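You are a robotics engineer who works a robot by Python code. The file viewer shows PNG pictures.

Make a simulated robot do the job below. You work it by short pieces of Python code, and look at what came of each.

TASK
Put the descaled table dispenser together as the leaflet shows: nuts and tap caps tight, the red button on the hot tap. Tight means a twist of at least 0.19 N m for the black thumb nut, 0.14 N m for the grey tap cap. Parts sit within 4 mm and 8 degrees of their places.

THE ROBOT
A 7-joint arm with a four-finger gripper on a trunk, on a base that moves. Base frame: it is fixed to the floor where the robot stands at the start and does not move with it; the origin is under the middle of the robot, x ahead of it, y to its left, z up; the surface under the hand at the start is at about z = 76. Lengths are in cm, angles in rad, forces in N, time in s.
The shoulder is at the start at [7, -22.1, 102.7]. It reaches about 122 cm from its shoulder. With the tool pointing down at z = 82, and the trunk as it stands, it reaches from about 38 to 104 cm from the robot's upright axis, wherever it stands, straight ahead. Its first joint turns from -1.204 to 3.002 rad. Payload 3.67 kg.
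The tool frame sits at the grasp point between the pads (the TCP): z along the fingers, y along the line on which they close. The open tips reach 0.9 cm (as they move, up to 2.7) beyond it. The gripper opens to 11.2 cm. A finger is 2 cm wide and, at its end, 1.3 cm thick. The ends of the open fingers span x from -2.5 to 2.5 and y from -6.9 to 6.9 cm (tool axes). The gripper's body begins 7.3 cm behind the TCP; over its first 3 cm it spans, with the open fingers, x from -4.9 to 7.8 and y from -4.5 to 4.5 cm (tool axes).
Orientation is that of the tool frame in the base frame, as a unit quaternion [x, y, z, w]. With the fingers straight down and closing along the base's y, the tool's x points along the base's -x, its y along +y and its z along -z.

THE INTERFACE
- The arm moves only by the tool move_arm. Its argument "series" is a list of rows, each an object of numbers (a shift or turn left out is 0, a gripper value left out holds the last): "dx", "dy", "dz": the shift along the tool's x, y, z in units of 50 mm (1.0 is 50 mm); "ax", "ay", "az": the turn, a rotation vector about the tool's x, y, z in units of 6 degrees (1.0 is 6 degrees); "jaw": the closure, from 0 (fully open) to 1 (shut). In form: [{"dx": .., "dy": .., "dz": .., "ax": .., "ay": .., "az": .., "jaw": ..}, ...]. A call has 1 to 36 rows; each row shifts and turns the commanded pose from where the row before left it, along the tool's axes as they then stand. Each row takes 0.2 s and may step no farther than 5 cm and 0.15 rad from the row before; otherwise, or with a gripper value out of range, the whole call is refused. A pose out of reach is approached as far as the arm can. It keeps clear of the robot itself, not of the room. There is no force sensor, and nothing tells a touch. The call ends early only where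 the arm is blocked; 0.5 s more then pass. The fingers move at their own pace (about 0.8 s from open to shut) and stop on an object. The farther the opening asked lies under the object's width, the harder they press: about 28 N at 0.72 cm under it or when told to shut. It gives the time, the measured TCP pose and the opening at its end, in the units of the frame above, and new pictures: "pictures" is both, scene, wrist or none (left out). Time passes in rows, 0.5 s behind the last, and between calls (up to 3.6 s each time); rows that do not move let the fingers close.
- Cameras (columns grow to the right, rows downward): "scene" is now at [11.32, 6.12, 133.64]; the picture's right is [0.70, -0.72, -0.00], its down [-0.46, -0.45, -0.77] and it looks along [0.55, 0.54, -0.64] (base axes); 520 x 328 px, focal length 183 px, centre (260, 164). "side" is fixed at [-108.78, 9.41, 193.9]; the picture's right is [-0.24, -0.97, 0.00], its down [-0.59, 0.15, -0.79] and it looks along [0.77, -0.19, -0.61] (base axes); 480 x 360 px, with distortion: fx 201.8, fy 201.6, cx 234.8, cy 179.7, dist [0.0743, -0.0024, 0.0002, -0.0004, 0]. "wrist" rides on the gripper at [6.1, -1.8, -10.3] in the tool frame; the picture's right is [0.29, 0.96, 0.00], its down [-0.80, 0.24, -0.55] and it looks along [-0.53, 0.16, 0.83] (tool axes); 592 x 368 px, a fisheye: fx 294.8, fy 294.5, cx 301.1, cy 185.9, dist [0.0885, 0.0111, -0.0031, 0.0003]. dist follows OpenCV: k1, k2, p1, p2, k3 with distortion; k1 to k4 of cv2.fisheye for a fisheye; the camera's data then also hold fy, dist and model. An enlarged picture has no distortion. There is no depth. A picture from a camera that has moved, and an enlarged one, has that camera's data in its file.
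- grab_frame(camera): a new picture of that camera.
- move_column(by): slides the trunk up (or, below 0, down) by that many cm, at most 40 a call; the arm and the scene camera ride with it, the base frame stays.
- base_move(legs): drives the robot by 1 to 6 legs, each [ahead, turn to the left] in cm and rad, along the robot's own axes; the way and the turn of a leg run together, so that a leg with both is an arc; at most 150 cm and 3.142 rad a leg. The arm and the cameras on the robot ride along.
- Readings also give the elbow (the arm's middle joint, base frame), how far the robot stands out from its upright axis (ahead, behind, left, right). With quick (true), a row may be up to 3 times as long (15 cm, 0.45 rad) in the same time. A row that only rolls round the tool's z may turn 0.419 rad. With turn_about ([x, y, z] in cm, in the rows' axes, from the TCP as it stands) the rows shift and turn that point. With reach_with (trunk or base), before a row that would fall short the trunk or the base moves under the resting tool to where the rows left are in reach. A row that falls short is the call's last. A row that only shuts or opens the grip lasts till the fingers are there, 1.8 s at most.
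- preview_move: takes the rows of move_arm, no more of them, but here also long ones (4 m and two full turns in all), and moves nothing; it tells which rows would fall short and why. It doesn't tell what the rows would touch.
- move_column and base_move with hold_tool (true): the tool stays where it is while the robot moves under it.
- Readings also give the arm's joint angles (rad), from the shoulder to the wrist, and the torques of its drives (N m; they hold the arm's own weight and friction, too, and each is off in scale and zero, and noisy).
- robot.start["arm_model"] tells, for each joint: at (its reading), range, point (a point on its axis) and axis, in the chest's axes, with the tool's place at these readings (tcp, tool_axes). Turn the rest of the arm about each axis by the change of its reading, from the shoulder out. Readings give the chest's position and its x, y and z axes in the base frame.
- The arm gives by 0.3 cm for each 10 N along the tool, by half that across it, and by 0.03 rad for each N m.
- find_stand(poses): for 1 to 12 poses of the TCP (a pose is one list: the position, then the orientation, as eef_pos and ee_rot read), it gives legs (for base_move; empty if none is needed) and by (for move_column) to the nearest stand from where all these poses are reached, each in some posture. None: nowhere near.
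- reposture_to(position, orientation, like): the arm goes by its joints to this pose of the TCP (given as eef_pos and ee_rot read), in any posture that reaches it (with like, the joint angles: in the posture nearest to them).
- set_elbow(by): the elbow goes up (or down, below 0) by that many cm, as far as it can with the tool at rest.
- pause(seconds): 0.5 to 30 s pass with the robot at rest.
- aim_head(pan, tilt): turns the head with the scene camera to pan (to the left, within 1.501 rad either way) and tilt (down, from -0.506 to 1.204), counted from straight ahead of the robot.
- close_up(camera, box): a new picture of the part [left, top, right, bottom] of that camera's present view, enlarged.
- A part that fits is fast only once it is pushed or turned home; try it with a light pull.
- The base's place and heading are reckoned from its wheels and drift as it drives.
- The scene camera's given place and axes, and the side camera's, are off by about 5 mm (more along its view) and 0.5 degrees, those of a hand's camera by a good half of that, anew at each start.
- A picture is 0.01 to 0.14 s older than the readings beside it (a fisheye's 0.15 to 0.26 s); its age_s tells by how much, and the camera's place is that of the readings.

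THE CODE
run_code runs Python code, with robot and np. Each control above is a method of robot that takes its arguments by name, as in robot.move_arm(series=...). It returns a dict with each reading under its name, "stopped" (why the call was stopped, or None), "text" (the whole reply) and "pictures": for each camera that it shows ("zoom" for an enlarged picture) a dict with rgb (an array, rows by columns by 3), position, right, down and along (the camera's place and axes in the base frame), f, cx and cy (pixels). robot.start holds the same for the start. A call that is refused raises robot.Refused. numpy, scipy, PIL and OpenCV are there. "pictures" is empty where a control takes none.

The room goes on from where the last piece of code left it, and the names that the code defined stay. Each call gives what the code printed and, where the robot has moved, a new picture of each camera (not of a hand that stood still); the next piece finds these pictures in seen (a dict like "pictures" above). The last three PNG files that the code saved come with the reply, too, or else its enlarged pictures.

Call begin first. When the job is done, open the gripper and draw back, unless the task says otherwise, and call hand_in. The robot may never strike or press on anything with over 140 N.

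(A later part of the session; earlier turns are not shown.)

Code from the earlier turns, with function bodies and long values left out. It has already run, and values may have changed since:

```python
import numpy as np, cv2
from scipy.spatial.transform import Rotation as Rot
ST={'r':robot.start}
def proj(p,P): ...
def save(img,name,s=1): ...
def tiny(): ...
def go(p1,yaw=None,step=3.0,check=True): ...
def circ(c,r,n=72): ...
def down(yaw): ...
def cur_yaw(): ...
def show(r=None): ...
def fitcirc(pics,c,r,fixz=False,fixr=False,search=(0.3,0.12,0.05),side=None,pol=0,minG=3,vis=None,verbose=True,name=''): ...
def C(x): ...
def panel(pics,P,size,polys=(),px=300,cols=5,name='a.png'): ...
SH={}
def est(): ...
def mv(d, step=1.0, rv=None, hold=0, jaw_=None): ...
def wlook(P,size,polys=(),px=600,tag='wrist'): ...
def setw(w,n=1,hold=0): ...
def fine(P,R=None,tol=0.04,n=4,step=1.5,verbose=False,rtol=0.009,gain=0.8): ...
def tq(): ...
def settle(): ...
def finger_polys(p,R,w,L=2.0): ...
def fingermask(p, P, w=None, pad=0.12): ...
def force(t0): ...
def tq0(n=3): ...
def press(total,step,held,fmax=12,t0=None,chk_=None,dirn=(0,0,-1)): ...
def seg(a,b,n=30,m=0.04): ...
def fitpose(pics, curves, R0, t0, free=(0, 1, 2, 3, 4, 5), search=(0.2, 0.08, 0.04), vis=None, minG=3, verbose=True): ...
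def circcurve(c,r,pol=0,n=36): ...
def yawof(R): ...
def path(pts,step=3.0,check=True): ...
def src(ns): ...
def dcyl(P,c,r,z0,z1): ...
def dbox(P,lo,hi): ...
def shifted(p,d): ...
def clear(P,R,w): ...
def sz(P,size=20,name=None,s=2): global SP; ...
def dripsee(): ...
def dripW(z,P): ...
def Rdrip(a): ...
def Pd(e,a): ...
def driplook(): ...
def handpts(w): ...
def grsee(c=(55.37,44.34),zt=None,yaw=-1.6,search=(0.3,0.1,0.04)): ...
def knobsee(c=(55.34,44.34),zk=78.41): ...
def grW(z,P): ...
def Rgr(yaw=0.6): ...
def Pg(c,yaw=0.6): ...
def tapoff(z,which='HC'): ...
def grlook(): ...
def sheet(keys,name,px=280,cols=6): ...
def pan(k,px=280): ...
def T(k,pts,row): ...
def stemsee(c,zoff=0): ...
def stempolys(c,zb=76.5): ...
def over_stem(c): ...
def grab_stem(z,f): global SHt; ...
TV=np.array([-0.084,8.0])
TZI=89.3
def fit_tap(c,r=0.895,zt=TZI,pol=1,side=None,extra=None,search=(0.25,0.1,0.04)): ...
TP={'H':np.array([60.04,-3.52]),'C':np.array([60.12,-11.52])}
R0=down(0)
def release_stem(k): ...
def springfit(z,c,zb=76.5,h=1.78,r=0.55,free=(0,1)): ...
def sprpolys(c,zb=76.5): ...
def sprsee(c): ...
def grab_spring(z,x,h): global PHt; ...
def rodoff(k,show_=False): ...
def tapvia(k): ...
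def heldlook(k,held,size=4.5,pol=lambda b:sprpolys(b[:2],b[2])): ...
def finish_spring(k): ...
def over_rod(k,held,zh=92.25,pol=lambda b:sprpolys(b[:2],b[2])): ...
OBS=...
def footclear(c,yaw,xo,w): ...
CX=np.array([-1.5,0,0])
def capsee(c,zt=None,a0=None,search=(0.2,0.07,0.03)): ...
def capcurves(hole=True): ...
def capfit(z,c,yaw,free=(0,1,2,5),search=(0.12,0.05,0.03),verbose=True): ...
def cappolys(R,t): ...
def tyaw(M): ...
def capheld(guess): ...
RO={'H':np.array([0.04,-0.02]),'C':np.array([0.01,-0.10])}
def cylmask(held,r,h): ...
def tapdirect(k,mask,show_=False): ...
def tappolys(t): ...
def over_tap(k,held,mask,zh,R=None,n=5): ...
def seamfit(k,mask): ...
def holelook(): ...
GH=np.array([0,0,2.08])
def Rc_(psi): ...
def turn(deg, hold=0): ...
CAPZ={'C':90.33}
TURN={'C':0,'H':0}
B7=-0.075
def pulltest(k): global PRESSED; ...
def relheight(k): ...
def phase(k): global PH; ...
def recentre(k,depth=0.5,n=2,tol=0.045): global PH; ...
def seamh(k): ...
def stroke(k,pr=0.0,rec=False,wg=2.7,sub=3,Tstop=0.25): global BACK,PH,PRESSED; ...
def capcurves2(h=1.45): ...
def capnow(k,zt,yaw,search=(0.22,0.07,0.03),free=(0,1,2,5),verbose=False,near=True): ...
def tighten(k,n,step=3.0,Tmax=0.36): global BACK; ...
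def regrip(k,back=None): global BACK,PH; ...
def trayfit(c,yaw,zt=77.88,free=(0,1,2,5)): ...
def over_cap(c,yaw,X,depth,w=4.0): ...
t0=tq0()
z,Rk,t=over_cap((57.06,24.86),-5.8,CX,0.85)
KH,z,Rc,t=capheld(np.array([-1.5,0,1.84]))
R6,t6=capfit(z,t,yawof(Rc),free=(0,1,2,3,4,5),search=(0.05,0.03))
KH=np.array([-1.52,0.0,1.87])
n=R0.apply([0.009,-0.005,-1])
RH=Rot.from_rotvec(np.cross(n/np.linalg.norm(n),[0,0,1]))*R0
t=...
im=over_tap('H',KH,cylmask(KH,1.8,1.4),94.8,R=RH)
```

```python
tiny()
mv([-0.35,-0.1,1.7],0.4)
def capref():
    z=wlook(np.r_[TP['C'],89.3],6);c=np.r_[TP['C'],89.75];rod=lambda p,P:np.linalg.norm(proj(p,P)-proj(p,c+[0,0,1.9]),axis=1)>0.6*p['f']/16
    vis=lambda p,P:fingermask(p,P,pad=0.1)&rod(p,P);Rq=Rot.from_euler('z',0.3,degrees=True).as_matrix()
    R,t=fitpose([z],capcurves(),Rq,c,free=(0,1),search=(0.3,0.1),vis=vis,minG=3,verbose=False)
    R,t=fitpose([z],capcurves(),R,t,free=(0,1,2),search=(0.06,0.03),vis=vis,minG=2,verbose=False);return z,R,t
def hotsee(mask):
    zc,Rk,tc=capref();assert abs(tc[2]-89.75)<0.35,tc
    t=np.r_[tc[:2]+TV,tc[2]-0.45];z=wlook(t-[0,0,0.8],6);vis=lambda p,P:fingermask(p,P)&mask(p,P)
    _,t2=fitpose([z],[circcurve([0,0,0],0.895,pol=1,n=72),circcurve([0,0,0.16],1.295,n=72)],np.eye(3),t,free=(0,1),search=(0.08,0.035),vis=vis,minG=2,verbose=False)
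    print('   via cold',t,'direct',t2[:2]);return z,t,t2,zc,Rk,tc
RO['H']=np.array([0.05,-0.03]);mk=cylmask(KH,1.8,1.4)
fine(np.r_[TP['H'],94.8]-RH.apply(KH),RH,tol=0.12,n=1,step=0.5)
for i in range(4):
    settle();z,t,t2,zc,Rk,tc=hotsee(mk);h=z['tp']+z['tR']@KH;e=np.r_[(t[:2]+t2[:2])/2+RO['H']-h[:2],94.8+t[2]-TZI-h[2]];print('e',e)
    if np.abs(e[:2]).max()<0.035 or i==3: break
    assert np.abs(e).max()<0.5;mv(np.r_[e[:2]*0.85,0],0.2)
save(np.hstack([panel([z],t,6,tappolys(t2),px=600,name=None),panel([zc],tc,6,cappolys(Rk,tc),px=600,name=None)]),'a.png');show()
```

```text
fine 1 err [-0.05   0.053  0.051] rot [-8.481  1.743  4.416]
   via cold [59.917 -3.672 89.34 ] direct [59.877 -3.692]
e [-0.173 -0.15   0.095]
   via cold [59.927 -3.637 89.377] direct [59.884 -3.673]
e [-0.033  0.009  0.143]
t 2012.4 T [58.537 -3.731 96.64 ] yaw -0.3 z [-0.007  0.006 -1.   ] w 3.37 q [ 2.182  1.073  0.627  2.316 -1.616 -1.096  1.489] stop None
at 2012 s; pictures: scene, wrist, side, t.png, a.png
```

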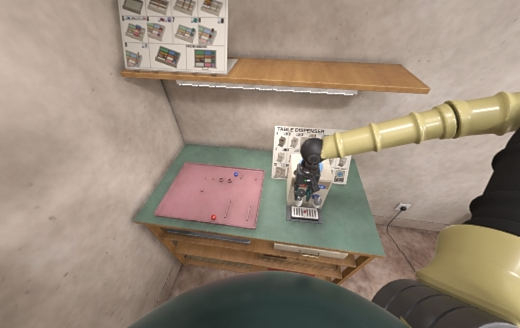

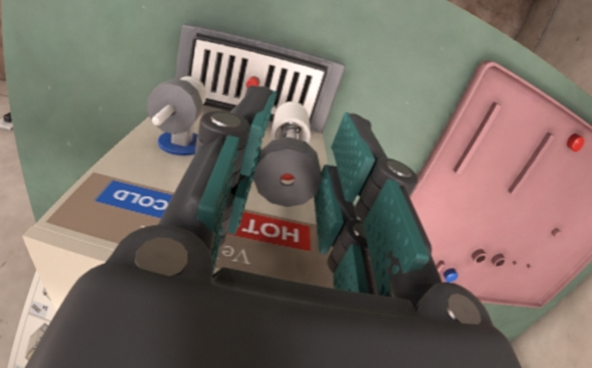

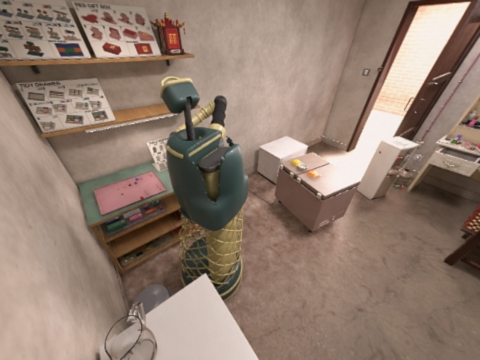

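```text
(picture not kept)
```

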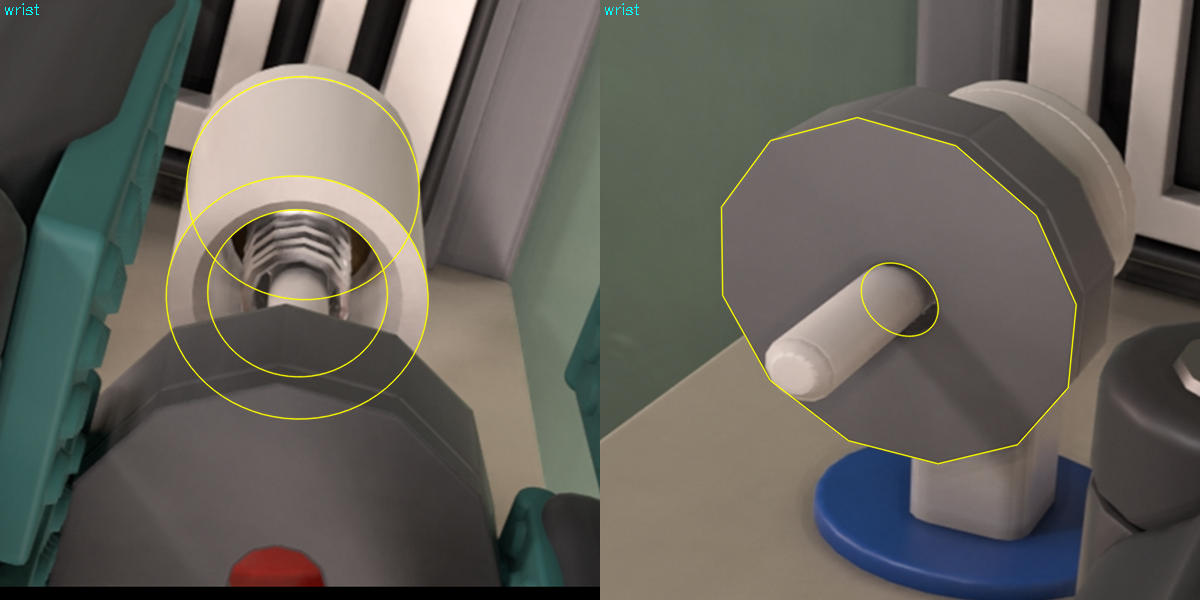

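```python
tiny()
TP={'H':np.array([59.93,-3.63]),'C':np.array([60.01,-11.63])}
t0=tq0();mv([-0.03,0.02,-2.25],0.3,rv=[-0.007,0,0]);print(force(t0));a=holelook()
press(0.45,0.15,KH,fmax=3,t0=t0);b=holelook();save(np.vstack([a,b]),'a.png')
```

```text
[-0.146  0.694 -0.429]
cap top [59.972 -3.635 92.468] {'H': 2.2, 'C': 4.21, 'wall': 2.26, 'nut': 1.33, 'low': 91.61, 'body': 101.58}
  cmd 0.15 [60.002 -3.621 92.441] lag 0.12 F [ 0.5  0.7 -1.4] 
  cmd 0.30 [60.019 -3.582 92.193] lag 0.02 F [ 0.8  0.8 -3.3] 
  cmd 0.45 [60.045 -3.644 92.04 ] lag 0.02 F [-0.2  0.7 -0.2] 
cap top [60.047 -3.645 92.051] {'H': 1.78, 'C': 3.99, 'wall': 1.84, 'nut': 1.07, 'low': 91.2, 'body': 101.17}
at 2019 s; pictures: scene, wrist, side, t.png, a.png
```

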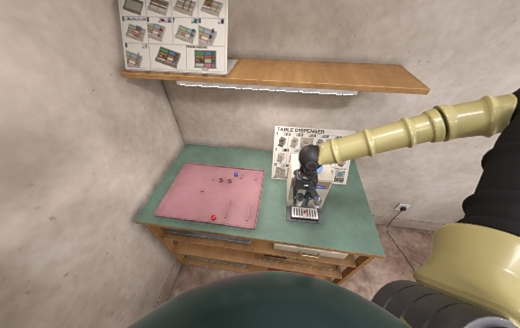

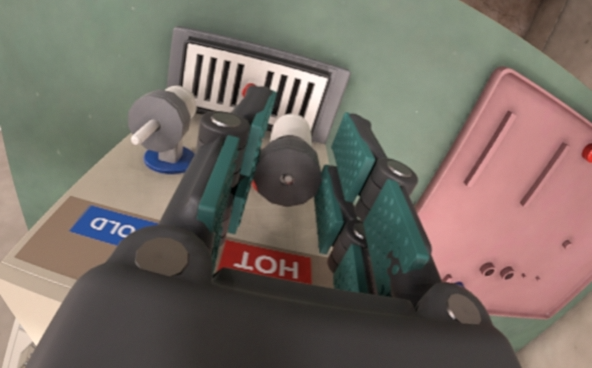

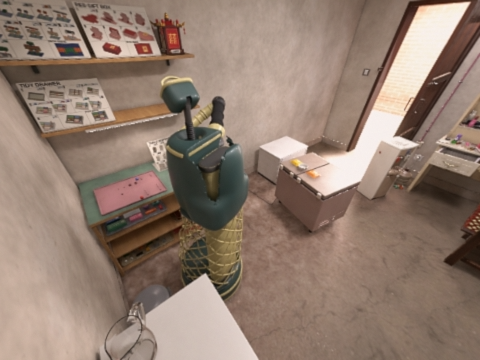

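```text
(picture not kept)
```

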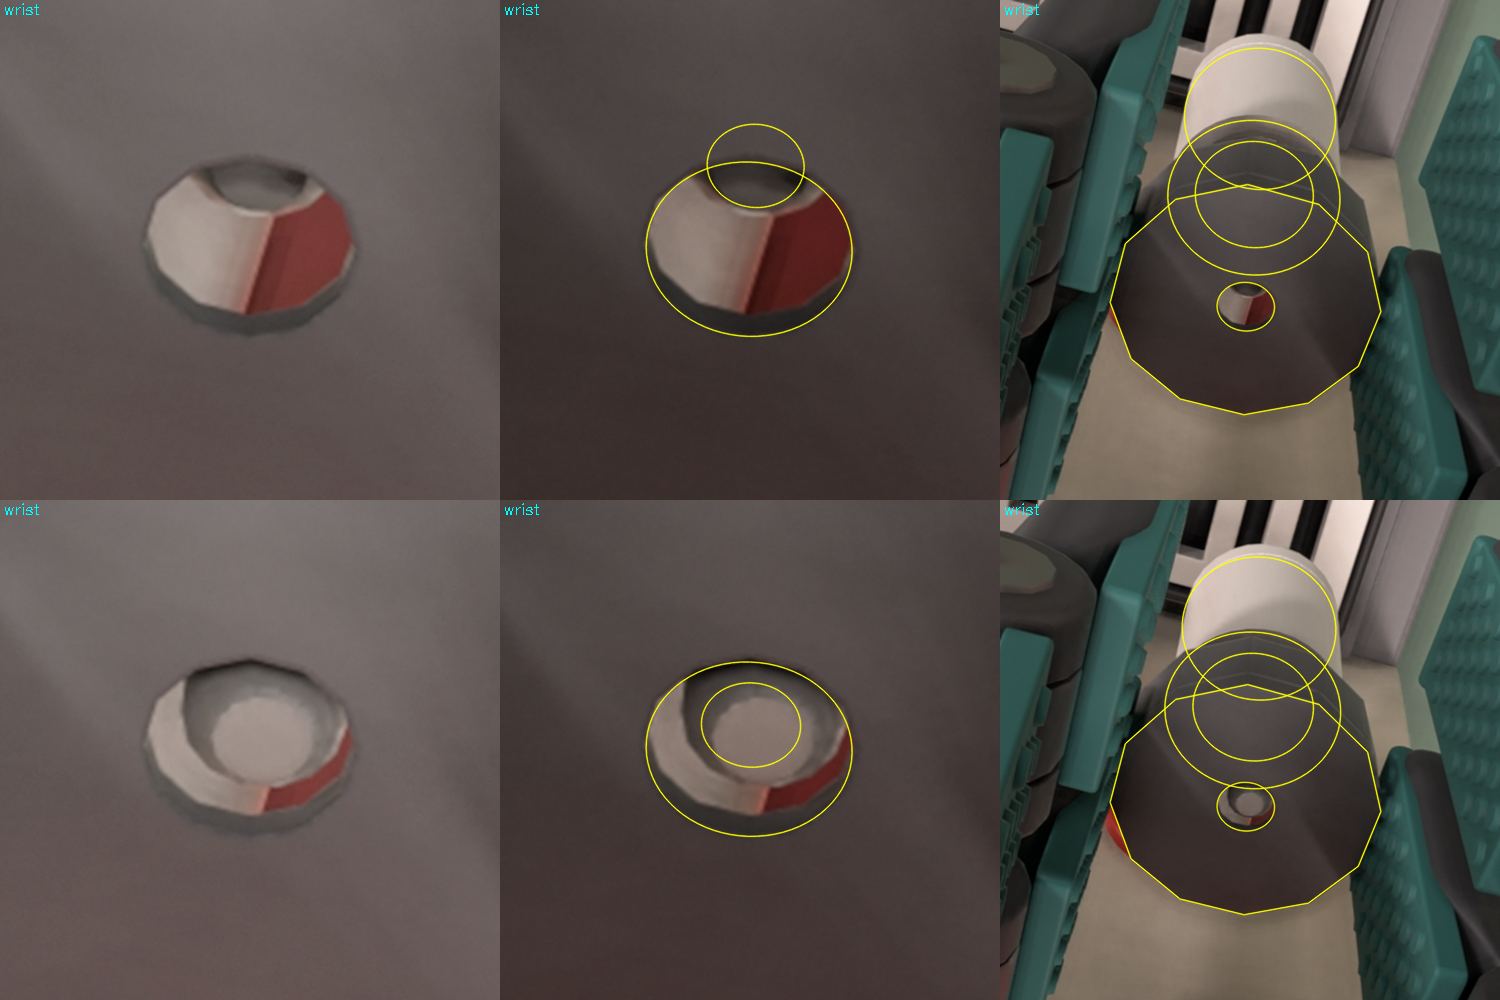

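```python
tiny()
mv([0.02,0.04,-0.5],0.15);print(force(t0));mv([-0.02,0.02,-0.45],0.15);print(force(t0));settle()
zc,Rk,tc=capref();h=zc['tp']+zc['tR']@KH;e=tc[:2]+TV-[0.03,0.02]-h[:2];print('e',e,h)
if 0.04<np.abs(e).max()<0.2: mv(np.r_[e*0.7,0],0.1)
t0=tq0();press(1.2,0.12,KH,fmax=4,t0=t0);save(holelook(),'a.png');capheld(KH);show()
```

```text
[ 0.222 -0.026 -2.127]
[ 0.56   0.222 -0.767]
e [-0.146 -0.032] [60.076 -3.614 91.266]
  cmd 0.12 [59.853 -3.575 91.002] lag -0.07 F [ 0.1 -0.2  0.2] 
  cmd 0.24 [59.913 -3.622 90.891] lag -0.06 F [-0.  0.  1.] 
  cmd 0.36 [60.001 -3.559 90.782] lag -0.05 F [-0.5  0.5 -1.3] 
  cmd 0.48 [59.931 -3.551 90.813] lag 0.11 F [ 0.6 -0.1  1.2] 
  cmd 0.60 [59.897 -3.603 90.564] lag -0.02 F [ 0.5 -1.1  0.5] 
  cmd 0.72 [59.899 -3.613 90.463] lag -0.00 F [ 0.2 -1.7  0.4] 
  cmd 0.84 [59.959 -3.63  90.355] lag 0.01 F [-0.1 -0.8 -0.2] 
  cmd 0.96 [59.986 -3.698 90.295] lag 0.07 F [-0.4 -2.  -0.9] 
  cmd 1.08 [59.985 -3.694 90.298] lag 0.19 F [-0.7 -2.3  5.3] 
cap top [60.033 -3.66  90.307] {'H': 0.25, 'C': 3.48, 'wall': 0.51, 'nut': 1.02, 'low': 89.45, 'body': 99.41}
pose [59.962 -3.678 90.413] n 66 inl 1.00
cap in hand [-1.449 -0.019  1.764] phase 0.1
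t 2028.3 T [58.473 -3.627 92.21 ] yaw -0.2 z [-0.006 -0.009 -1.   ] w 3.37 q [ 2.086  1.04   0.62   2.29  -1.702 -1.042  1.538] stop None
at 2028 s; pictures: scene, wrist, side, t.png, a.png
```

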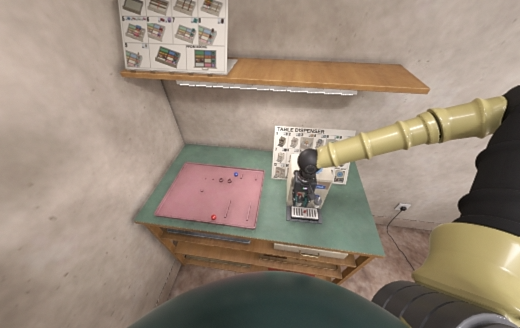

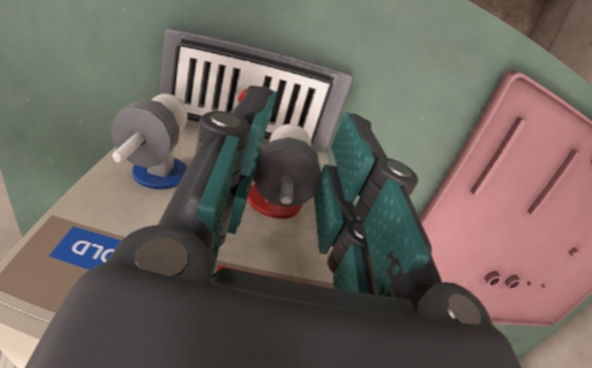

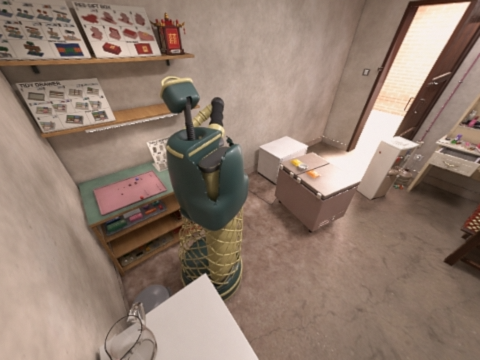

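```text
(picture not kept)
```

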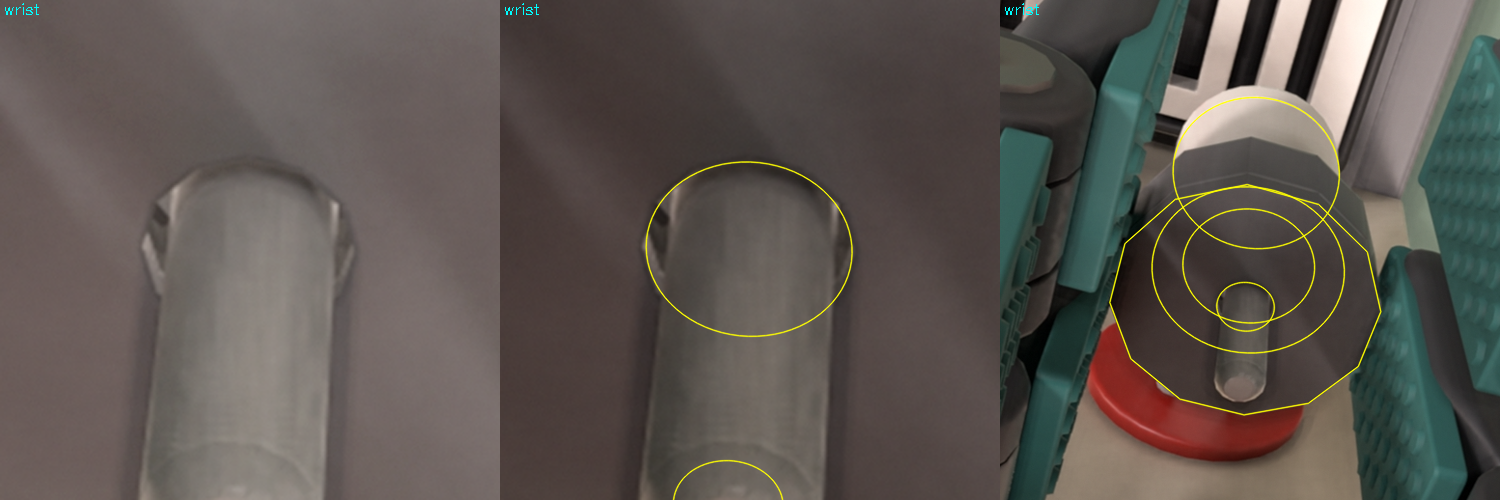

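```python
tiny()
mv([0,0,0.15],0.1);setw(4.0,n=3,hold=1);settle()
CAPZ['H']=90.28;PH=0.0
p,R=est();c=p+R.apply(KH)
R=Rc_(0);path([(np.r_[c[:2],89.82]-R.apply(GH),R)],step=0.3);settle()
z,Rk,t,d=recentre('H');panel([z],t,6,cappolys(Rk,t),px=600,name='b.png');print(seamh('H'))
assert abs(t[2]-90.28)<0.25 and np.abs(t[:2]-TP['H']).max()<0.3
t0=tq0();setw(2.75,n=4,hold=2);print(ST['r']['gripper_width'],force(t0));mv([0,0,-0.12],0.1);PRESSED=0.12
turn(15);print('T',tq()[6]-B7,force(t0),phase('H'));TURN['H']=15;BACK=30.0
for i in range(4):
    Tm,sl,Tx=stroke('H',pr=0.12,rec=(i%2==0))
    if Tm>0.12 or sl>2.5 or Tx>0.25: break
pulltest('H');z,Rk,t=capnow('H',CAPZ['H'],cur_yaw()+PH);panel([z],t,6,cappolys(Rk,t),px=600,name='a.png');
```

```text
cap [59.943 -3.632 90.343] e [ 0.008 -0.056 -0.04 ] phase -0.2 yaw 0.1
90.23
3.36 [-0.611 -1.198  1.759]
T 0.024999999999999994 [0.801 0.262 4.124] -0.5837943596003203
  cap [59.891 -3.591 90.342] e [-0.032 -0.006 -0.04 ] phase -0.5 yaw 15.3
turn 45 T [ 0.02 -0.12  0.12] F [-0.2  3.1 -0.2] z 90.22 phase -0.5 -0.5 w 3.38 yaw -14.2
turn 75 T [0.08 0.04 0.12] F [4.2 4.5 5.2] z 90.20 phase 0.5 0.5 w 3.34 yaw -15.2
  cap [59.897 -3.729 90.207] e [ 0.022 -0.017  0.021] phase 1.5 yaw 15.3
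turn 106 T [ 0.03  0.08 -0.03] F [-0.5  1.3  0.7] z 90.18 phase 1.4 1.3 w 3.39 yaw -15.5
turn 136 T [-0.04  0.03  0.  ] F [ 1.1 -0.4  1.1] z 90.17 phase 0.8 0.7 w 3.33 yaw -15.1
pull F [-1.8 -0.3 -4.8] [-2.5 -0.9 -5.7] height 90.16 90.17
at 2073 s; pictures: scene, wrist, side, t.png, b.png, a.png
```

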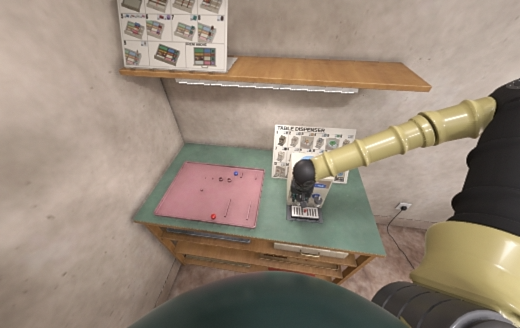

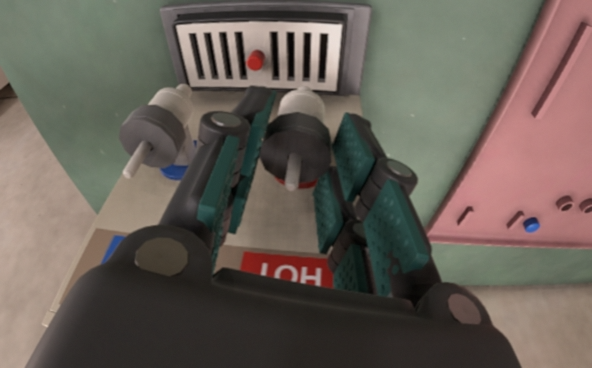

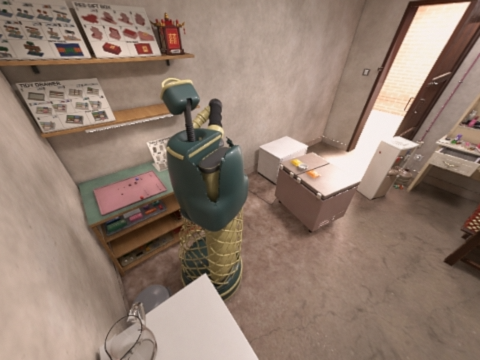

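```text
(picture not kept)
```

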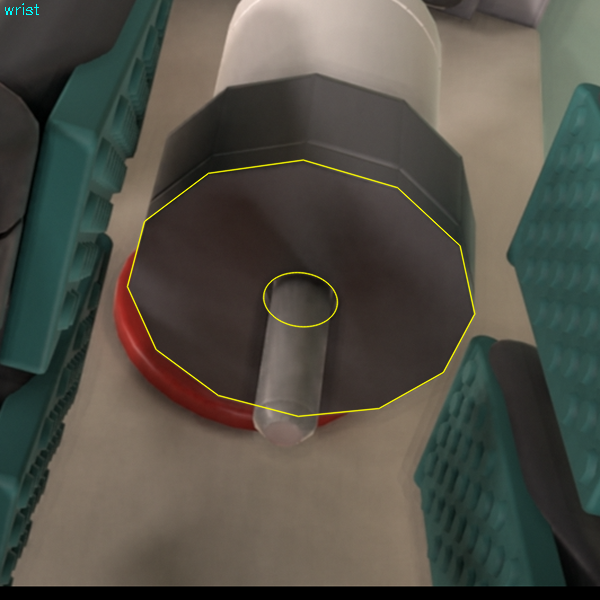

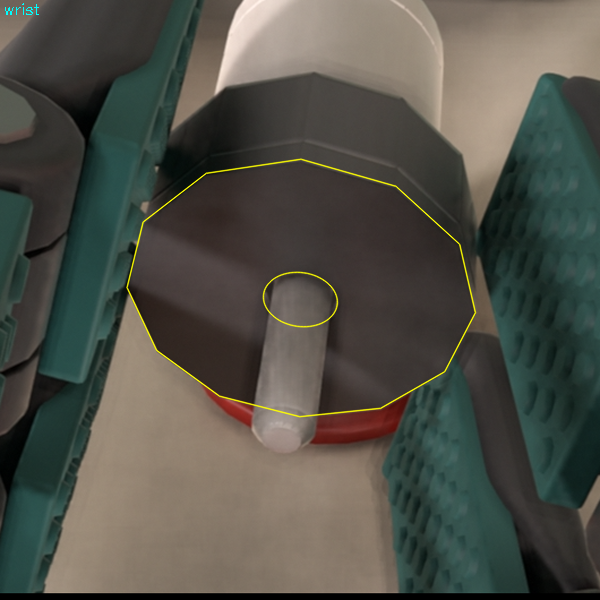

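```python
tiny()
for i in range(13):
    Tm,sl,Tx=stroke('H',rec=(i%2==0))
    if Tm>0.13 or sl>2.5 or Tx>0.25 or abs(cur_yaw())>17.5: break
```

```text
cap [59.817 -3.696 90.194] e [-0.014 -0.041  0.05 ] phase -0.0 yaw 15.1
turn 166 T [ 0.12 -0.02  0.02] F [-1.8  1.3 -6.1] z 90.16 phase -0.2 -0.3 w 3.35 yaw -14.5
turn 195 T [ 0.06 -0.02 -0.02] F [-0.6  2.  -3.4] z 90.14 phase -0.3 -0.6 w 3.38 yaw -14.6
  cap [59.772 -3.679 90.284] e [-0.027  0.007 -0.005] phase -1.0 yaw 15.0
turn 225 T [0.03 0.08 0.08] F [ 1.8 -1.3 -4. ] z 90.12 phase -0.8 -0.9 w 3.39 yaw -14.1
turn 255 T [0.08 0.02 0.12] F [-0.1 -0.7 -5.9] z 90.11 phase 0.1 -0.1 w 3.37 yaw -14.4
  cap [59.861 -3.621 90.232] e [-0.037 -0.037 -0.019] phase 0.6 yaw 14.8
turn 285 T [0.05 0.06 0.02] F [-0.9 -1.  -8.2] z 90.08 phase 0.5 0.5 w 3.37 yaw -15.3
turn 315 T [0.05 0.03 0.02] F [ 3.2  1.5 -5.1] z 90.07 phase -0.3 -0.6 w 3.36 yaw -14.6
  cap [59.872 -3.592 90.226] e [ 0.025 -0.057  0.009] phase 0.1 yaw 14.9
turn 345 T [-0.01  0.   -0.01] F [-0.7  0.4 -1.3] z 90.05 phase 0.1 -0.1 w 3.35 yaw -15.2
turn 374 T [ 0.02 -0.1  -0.04] F [ 3.8 -0.3 -5.3] z 90.03 phase -0.8 -0.9 w 3.33 yaw -14.3
  cap [59.932 -3.604 90.059] e [ 0.015 -0.055 -0.065] phase 0.6 yaw 15.1
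turn 405 T [ 0.18  0.05 -0.03] F [ 4.9  5.  -3.8] z 90.02 phase 0.6 0.3 w 3.36 yaw -15.3
turn 435 T [ 0.04  0.02 -0.04] F [-1.1  3.1 -1. ] z 90.01 phase 0.5 0.5 w 3.35 yaw -15.5
  cap [59.791 -3.583 90.117] e [ 0.03  -0.034 -0.013] phase 0.0 yaw 14.9
turn 465 T [ 0.02 -0.08  0.06] F [-0.3  3.  -3.2] z 89.99 phase -0.1 -0.3 w 3.35 yaw -15.0
turn 495 T [ 0.06 -0.03  0.05] F [-1.9 -0.7 -2.8] z 89.97 phase -0.2 -0.3 w 3.36 yaw -14.6
  cap [59.853 -3.676 90.076] e [ 0.033 -0.022 -0.074] phase 0.5 yaw 15.0
turn 525 T [-0.08  0.08 -0.02] F [  0.6   3.3 -10.8] z 89.96 phase 0.6 0.5 w 3.37 yaw -15.4
at 2162 s; pictures: scene, wrist, side, t.png
```

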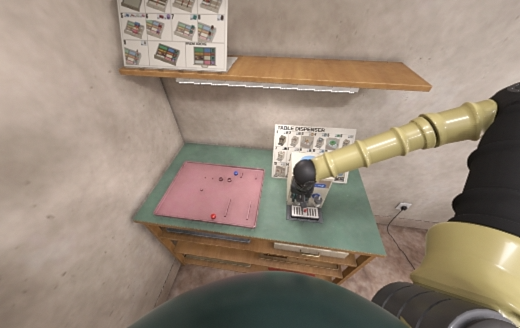

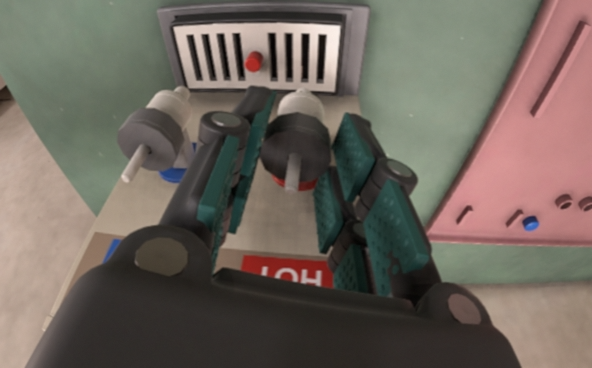

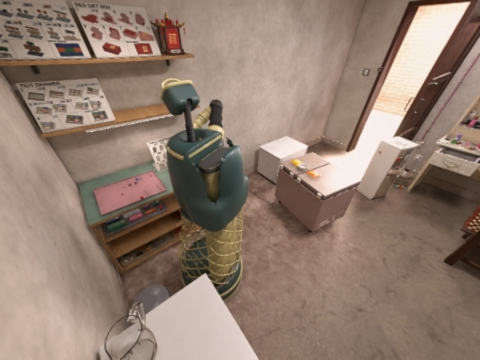

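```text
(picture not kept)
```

```python
tiny()
for i in range(15):
    Tm,sl,Tx=stroke('H',pr=0.07,rec=(i%2==1))
    if Tm>0.14 or sl>2.0 or Tx>0.25 or abs(cur_yaw())>17.5: break
print(BACK,PH)
```

```text
turn 556 T [-0.06  0.02  0.15] F [ 1.1  3.  -2.7] z 89.94 phase 0.8 0.5 w 3.35 yaw -15.4
  cap [59.856 -3.655 89.983] e [ 0.032 -0.026 -0.052] phase 0.9 yaw 14.7
turn 586 T [0.08 0.05 0.05] F [ 3.2 -0.1 -0.1] z 89.91 phase 0.9 0.6 w 3.4 yaw -15.4
turn 617 T [0.   0.   0.08] F [ 0.2 -0.2  0.8] z 89.90 phase 1.2 1.3 w 3.35 yaw -15.5
  cap [59.835 -3.631 89.983] e [ 0.027 -0.005 -0.032] phase 1.4 yaw 14.8
turn 647 T [0.   0.02 0.  ] F [-0.   3.9 -1.4] z 89.90 phase 1.3 1.3 w 3.35 yaw -15.4
turn 678 T [0.02 0.14 0.1 ] F [ 3.2  4.1 -0.6] z 89.87 phase 1.6 1.8 w 3.35 yaw -15.9
  cap [59.865 -3.624 89.99 ] e [-0.001 -0.01  -0.068] phase 2.0 yaw 14.5
turn 708 T [-0.02 -0.07 -0.04] F [-1.4  3.3 -2.4] z 89.86 phase 1.6 1.6 w 3.37 yaw -15.5
turn 739 T [-0.04  0.   -0.04] F [0.4 4.1 0.8] z 89.84 phase 1.3 1.2 w 3.37 yaw -15.8
  cap [59.836 -3.679 89.867] e [0.015 0.025 0.021] phase 1.5 yaw 14.6
turn 769 T [-0.02  0.03 -0.08] F [ 1.2  0.2 -1.7] z 89.82 phase 1.1 0.9 w 3.33 yaw -15.9
turn 800 T [0.04 0.02 0.06] F [-0.1  1.  -0.6] z 89.80 phase 0.5 0.3 w 3.33 yaw -16.0
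  cap [59.835 -3.642 89.928] e [ 0.033 -0.037  0.052] phase 0.2 yaw 14.4
turn 830 T [ 0.    0.04 -0.01] F [-1.6  2.  -0.1] z 89.79 phase 0.1 0.1 w 3.38 yaw -15.8
turn 860 T [ 0.    0.1  -0.02] F [-0.4  3.2 -3.4] z 89.78 phase -0.0 -0.1 w 3.36 yaw -15.3
  cap [59.834 -3.688 89.799] e [0.006 0.022 0.03 ] phase 0.5 yaw 14.5
turn 890 T [0.04 0.08 0.2 ] F [-0.1  2.9 -2.1] z 89.76 phase 0.2 0.1 w 3.35 yaw -15.7
turn 920 T [ 0.1  -0.36  0.22] F [ 0.8  3.8 -5.3] z 89.75 phase -0.0 13.7 w 3.27 yaw -14.9
29.964257616404954 13.724739227701185
at 2263 s; pictures: scene, wrist, side, t.png
```

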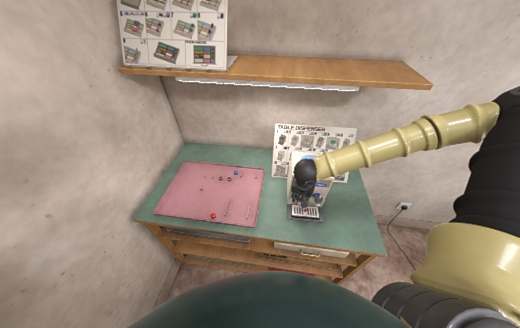

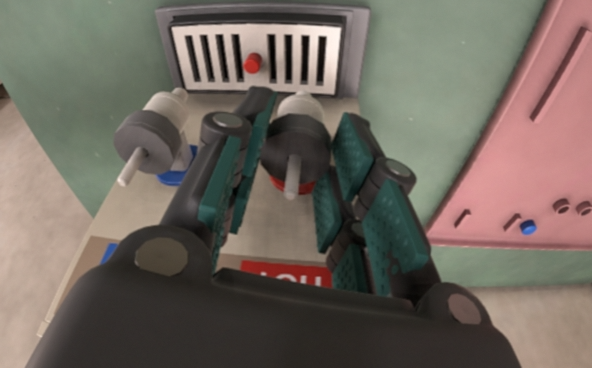

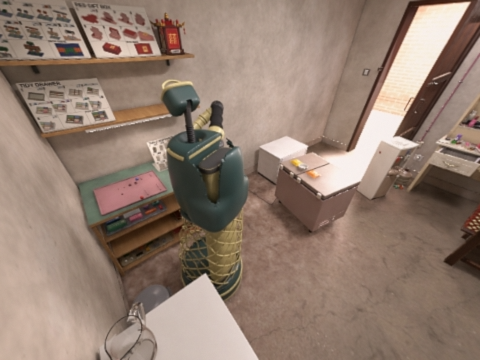

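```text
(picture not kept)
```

```python
tiny()
setw(3.95,n=1,hold=2);mv([0,0,PRESSED],0.15);PRESSED=0
regrip('H',28.5);tighten('H',8,step=2.0,Tmax=0.31)
```

```text
cap [59.723 -3.738 89.856] e [-0.012  0.049 -0.078] phase -13.2 yaw 13.0
open baseline -0.068
w 3.27 phase -13.3 T [0.12 0.03 0.05]
yaw 11.6 cap -0.3 phase -11.9 T [0.34 0.34 0.3 ] mean 0.33 z 89.74
at 2276 s; pictures: scene, wrist, side, t.png
```

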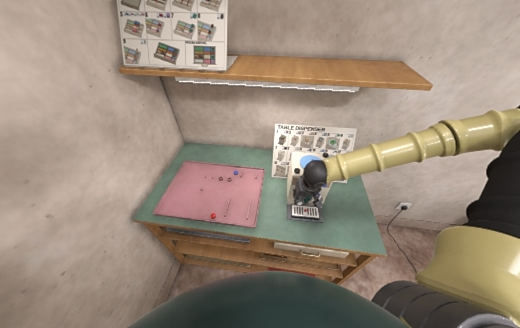

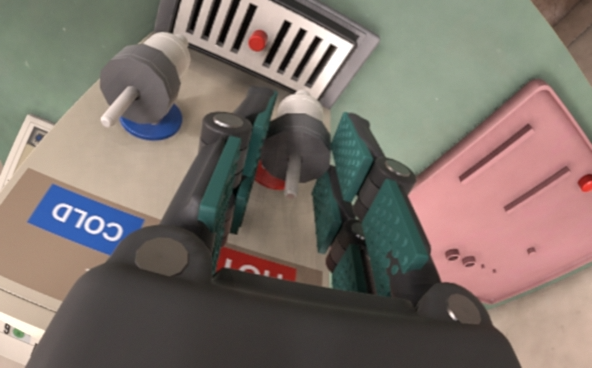

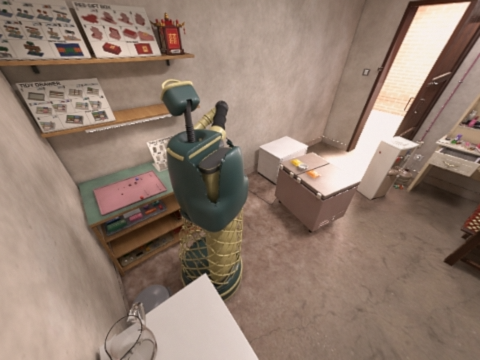

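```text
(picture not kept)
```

```python
tiny()
setw(4.0,n=2,hold=2);settle();z,Rk,t=capnow('H',CAPZ['H'],-0.3);print(t,yawof(Rk),seamh('H'))
turn(11.6);mv([-0.6,0,4.2],0.6);go((57.5,-3,98.5),0);go((57,12,99),0);setw(3.1)
SOCK=[(76.27,33.34),(76.32,38.33)];OBS2=OBS[:-1]
def footclear2(c,yaw,xo,w):
    R=down(yaw);P=np.r_[c[:2],80]-R.apply([xo,0,0]);Q=np.vstack([seg(q[i],q[i+1],12) for q in finger_polys(P,R,w) for i in range(4)])
    return min([dbox(Q[:,:2],lo,hi).min() for lo,hi in OBS2]+[np.hypot(*(Q[:,:2]-s).T).min()-1.22 for s in SOCK])
for nm,c in(('blue',(81.5,30.8)),('red',(53.16,35.6))): print(nm,[(y,round(float(footclear2(np.array(c),y,-1.5,3.1)),1)) for y in range(-80,241,20)])
```

```text
[59.765 -3.685 89.84 ] 0.13043376515756486 89.74
blue [(-80, 0.6), (-60, -0.3), (-40, 0.3), (-20, 0.1), (0, 0.0), (20, -0.4), (40, -0.4), (60, -0.3), (80, -0.3), (100, -0.4), (120, -0.4), (140, -0.4), (160, -0.2), (180, 0.3), (200, 0.0), (220, -0.1), (240, 0.3)]
red [(-80, -0.7), (-60, -1.6), (-40, -2.1), (-20, -1.9), (0, -1.2), (20, -1.9), (40, -2.1), (60, -1.6), (80, -0.7), (100, -0.2), (120, -0.1), (140, 0.2), (160, 0.9), (180, 1.8), (200, 0.9), (220, 0.2), (240, -0.1)]
at 2284 s; pictures: scene, wrist, side, t.png
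```

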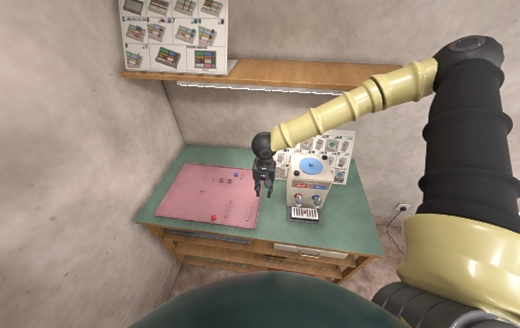

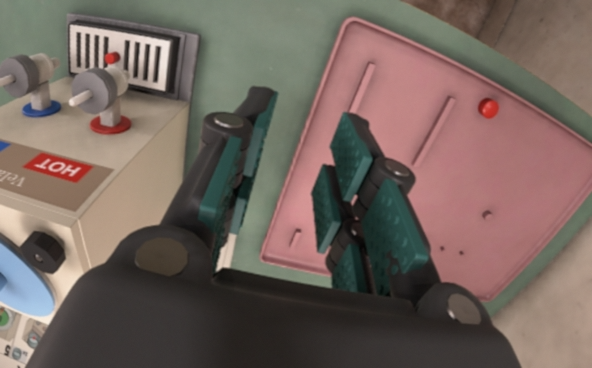

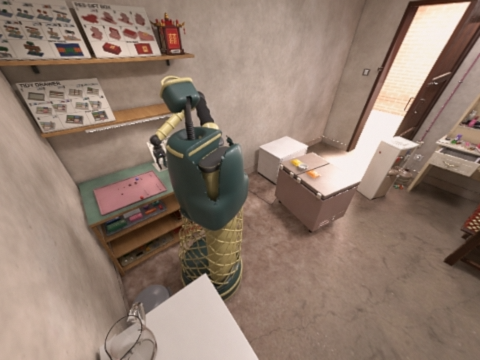

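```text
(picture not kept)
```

```python
tiny()
def btncurves(z,c,H,r=1.2,rt=1.19):
    v=z['position'][:2]-c[:2];a0=np.arctan2(v[1],v[0]);arc=lambda a,rr,zz:np.c_[rr*np.cos(a),rr*np.sin(a),0*a+zz]
    an=a0+np.linspace(-1.35,1.35,40);af=a0+np.pi+np.linspace(-1.45,1.45,40)
    return [(arc(an,r,0),arc(an,r*1.1,0),0),(arc(af,rt,H),arc(af,rt*1.1,H),0)]
def btnfit(z,c,H,free=(0,1),search=(0.25,0.08,0.035),verbose=False):
    vis=(lambda p,P:fingermask(p,P,pad=0.03)) if not z.get('open') else None
    return fitpose([z],btncurves(z,np.array(c),H),np.eye(3),c,free=free,search=search,vis=vis,minG=3,verbose=verbose)[1]
for H in(1.1,1.15,1.2,1.25):
    print(H,[np.round(btnfit(p,btnfit(p,(81.5,30.8,76.5),H),H,free=(0,1,2),search=(0.06,0.03))[2],2) for p in SH['bB']])
BH=1.17
def btnpolys(t): return [circ(t,1.2),circ(t+[0,0,BH],1.19),circ(t+[0,0,1.35],0.8)]
def btnsee(c,free=(0,1)):
    z=wlook(np.array(c)+[0,0,0.6],4.5);t=btnfit(z,c,BH)
    if len(free)>2: t=btnfit(z,t,BH,free=free,search=(0.06,0.03))
    return z,t
def over_btn(c,yaw,ztip=76.8):
    R=down(yaw);fine(np.r_[c[:2],83]-R.apply(CX),R,tol=0.15,n=1,step=1.5);t0=None;t=np.r_[c[:2],76.5]
    for hz,st in((1.4,0.4),(0.4,0.25),(0,0.15),(0,0.15)):
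        settle();z,t=btnsee(t);h=z['tp']+z['tR']@CX;e=np.r_[t[:2],ztip+2.69+hz]-h;print('btn',t,'e',e);assert np.abs(e[:2]).max()<0.6
        if t0 is None: t0=tq0()
        if abs(e[2])<0.1: e[2]=0
        if np.abs(e).max()>0.05:
            mv(e,st);F=force(t0);print(F)
            if F[2]>4: mv([0,0,0.2],0.1);print('contact');break
    settle();z,t=btnsee(t);print('in tool',z['tR'].T@(t-z['tp']));s=sz(np.r_[c[:2],78],12)
    panel([z,s],t+[0,0,0.6],5,btnpolys(t),px=650,name='a.png');show();return z,t
go((56,25,92),90);go((54.66,35.6,86),180)
z,t=over_btn((53.16,35.6),180,76.75)
```

```text
1.1 [np.float64(76.87), np.float64(76.79), np.float64(76.72), np.float64(76.69), np.float64(76.81), np.float64(76.67)]
1.15 [np.float64(76.61), np.float64(76.57), np.float64(76.56), np.float64(76.55), np.float64(76.57), np.float64(76.47)]
1.2 [np.float64(76.36), np.float64(76.34), np.float64(76.41), np.float64(76.4), np.float64(76.34), np.float64(76.27)]
1.25 [np.float64(76.09), np.float64(76.11), np.float64(76.26), np.float64(76.25), np.float64(76.1), np.float64(76.05)]
fine 1 err [ 0.018 -0.035  0.04 ] rot [-1.861  5.933 -4.753]
btn [53.194 35.659 76.5  ] e [ 0.054  0.02  -2.129]
[ 0.09  -0.463  0.216]
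btn [53.174 35.667 76.5  ] e [ 0.031  0.104 -1.104]
[ 0.168 -0.019  0.649]
btn [53.214 35.614 76.5  ] e [-0.006 -0.018 -0.354]
[-0.303 -0.569  1.186]
btn [53.14  35.674 76.5  ] e [-0.059 -0.004 -0.006]
[-0.674  0.062  1.022]
in tool [-1.456  0.077  2.891]
t 2298.9 T [54.69  35.671 79.36 ] yaw 180.3 z [ 0.006  0.001 -1.   ] w 3.07 q [ 1.66   0.209  0.916  1.777 -1.623 -0.932 -1.22 ] stop None
at 2299 s; pictures: scene, wrist, side, t.png, a.png
```

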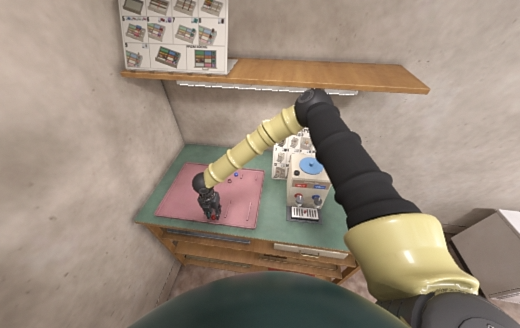

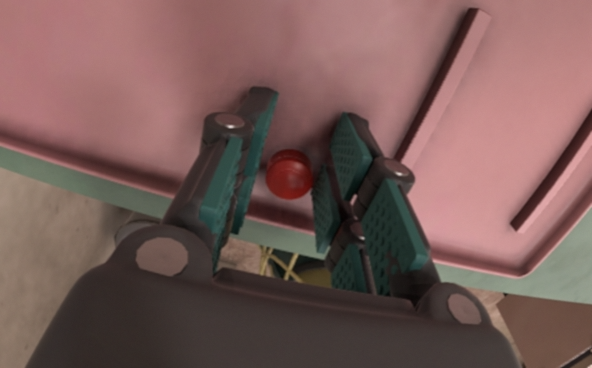

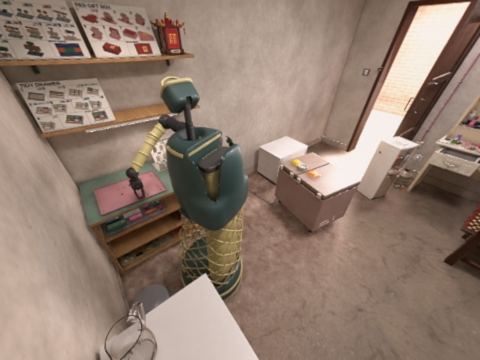

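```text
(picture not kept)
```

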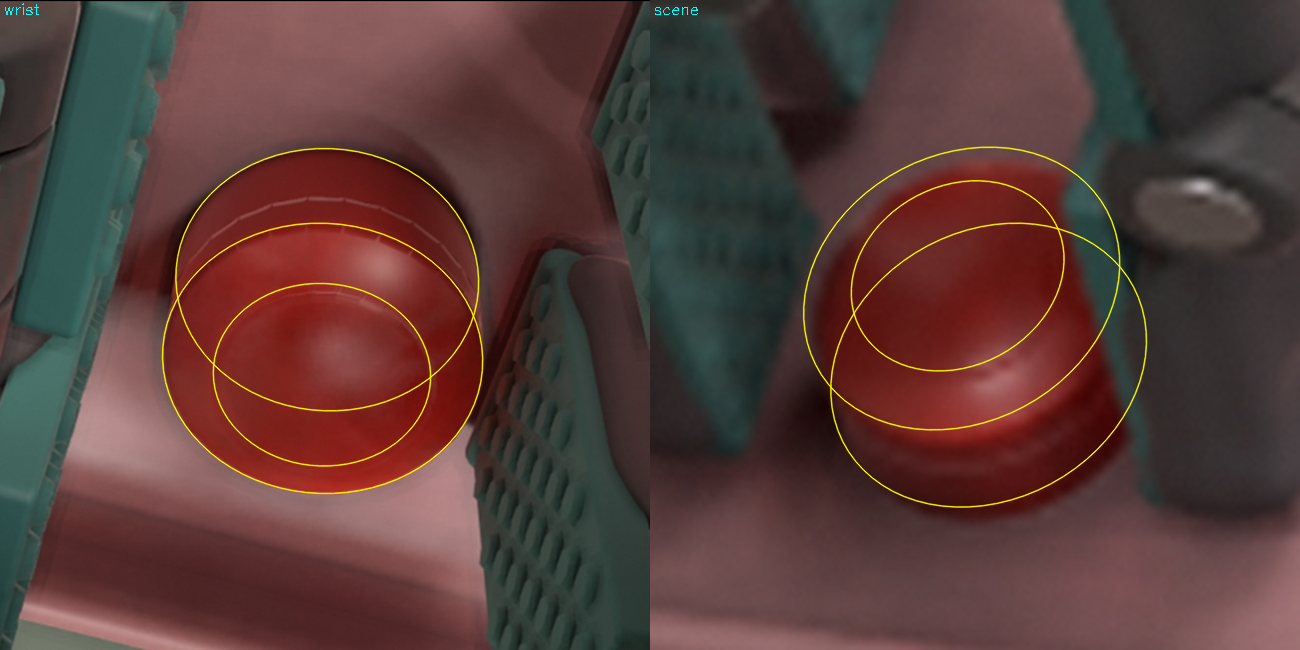

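```python
tiny()
def grab_btn(z,t):
    global BHt
    g=z['tR'].T@(t-z['tp']);e=z['tR']@np.array([0,g[1],0])
    if abs(g[1])>0.04: mv(e*0.85,0.1)
    setw(2.65,n=2,hold=1);setw(1.6,n=5,hold=2);settle();print('w',ST['r']['gripper_width'])
    mv([0,0,1.0],0.2);mv([0,0,3],1);settle();g[1]=0
    BHt,z=btnheld(g);return z
def btnheld(g):
    p,R=est();z,t=btnsee(p+R.apply(g),free=(0,1,2));ht=z['tR'].T@(t-z['tp']);print('button in hand',ht);z['t']=t;return ht,z
z=grab_btn(z,t);im0=panel([z],z['t']+[0,0,0.6],4.5,btnpolys(z['t']),px=550,name=None)
go((56,28,92),90);go((57,14,98),0);go((60.2,2.6,99.0),0);settle()
def caphere(k):
    z=wlook(np.r_[TP[k],89.3],6);c=np.r_[TP[k],89.75];rod=lambda p,P:np.linalg.norm(proj(p,P)-proj(p,c+[0,0,1.9]),axis=1)>0.6*p['f']/16
    vis=lambda p,P:fingermask(p,P,pad=0.1)&rod(p,P)&MK(p,P);Rq=Rot.from_euler('z',0.2,degrees=True).as_matrix()
    R,t=fitpose([z],capcurves(),Rq,c,free=(0,1),search=(0.3,0.1),vis=vis,minG=3,verbose=False)
    R,t=fitpose([z],capcurves(),R,t,free=(0,1,2),search=(0.06,0.03),vis=vis,minG=2,verbose=False);return z,R,t
MK=cylmask(BHt-[0,0,1.4],1.27,1.4);ims=[im0]
def rodoff2(k):
    z,Rk,t=caphere(k);c=t+[0,0,2.13];z2=wlook(c,1.8);q=fitcirc([z2],c,0.18,fixz=True,search=(0.1,0.05,0.025),verbose=False,minG=1.5)
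    print(k,'cap',t,'rod off',q[:2]-t[:2],q[3]);return q[:2]-t[:2],np.hstack([panel([z],t,5.5,cappolys(Rk,t),px=550,name=None),panel([z2],q[:3],1.6,[C(q),circ(q[:3]-[0,0,0.15],0.3)],px=550,name=None)])
o,im=rodoff2('H');save(np.hstack([im0,im]),'a.png');print(caphere('C')[2]);show()
```

```text
w 2.4
button in hand [-1.468 -0.006  2.833]
H cap [59.886 -3.669 89.783] rod off [ 0.04 -0.02] 0.17974852469734276
[ 60.009 -11.628  89.815]
t 2315.2 T [60.46   2.422 98.85 ] yaw 0.2 z [-0.006 -0.001 -1.   ] w 2.4 q [ 2.18   0.906  0.674  2.248 -1.506 -1.044  1.522] stop None
at 2315 s; pictures: scene, wrist, side, t.png, a.png
```

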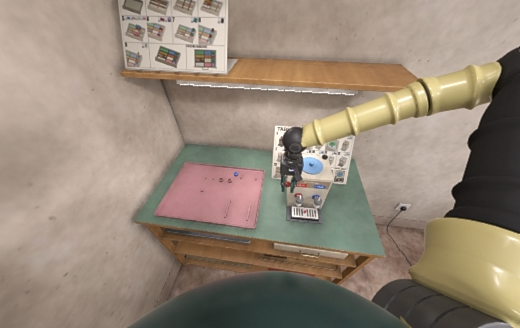

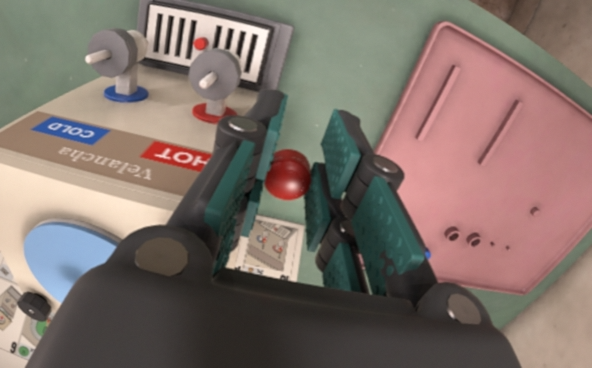

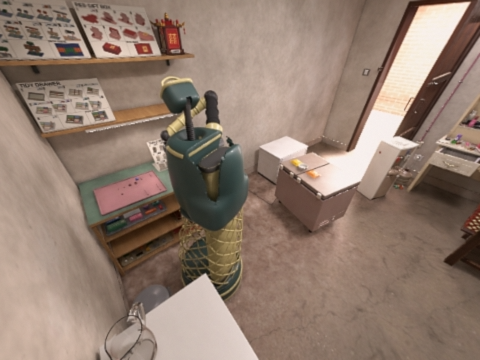

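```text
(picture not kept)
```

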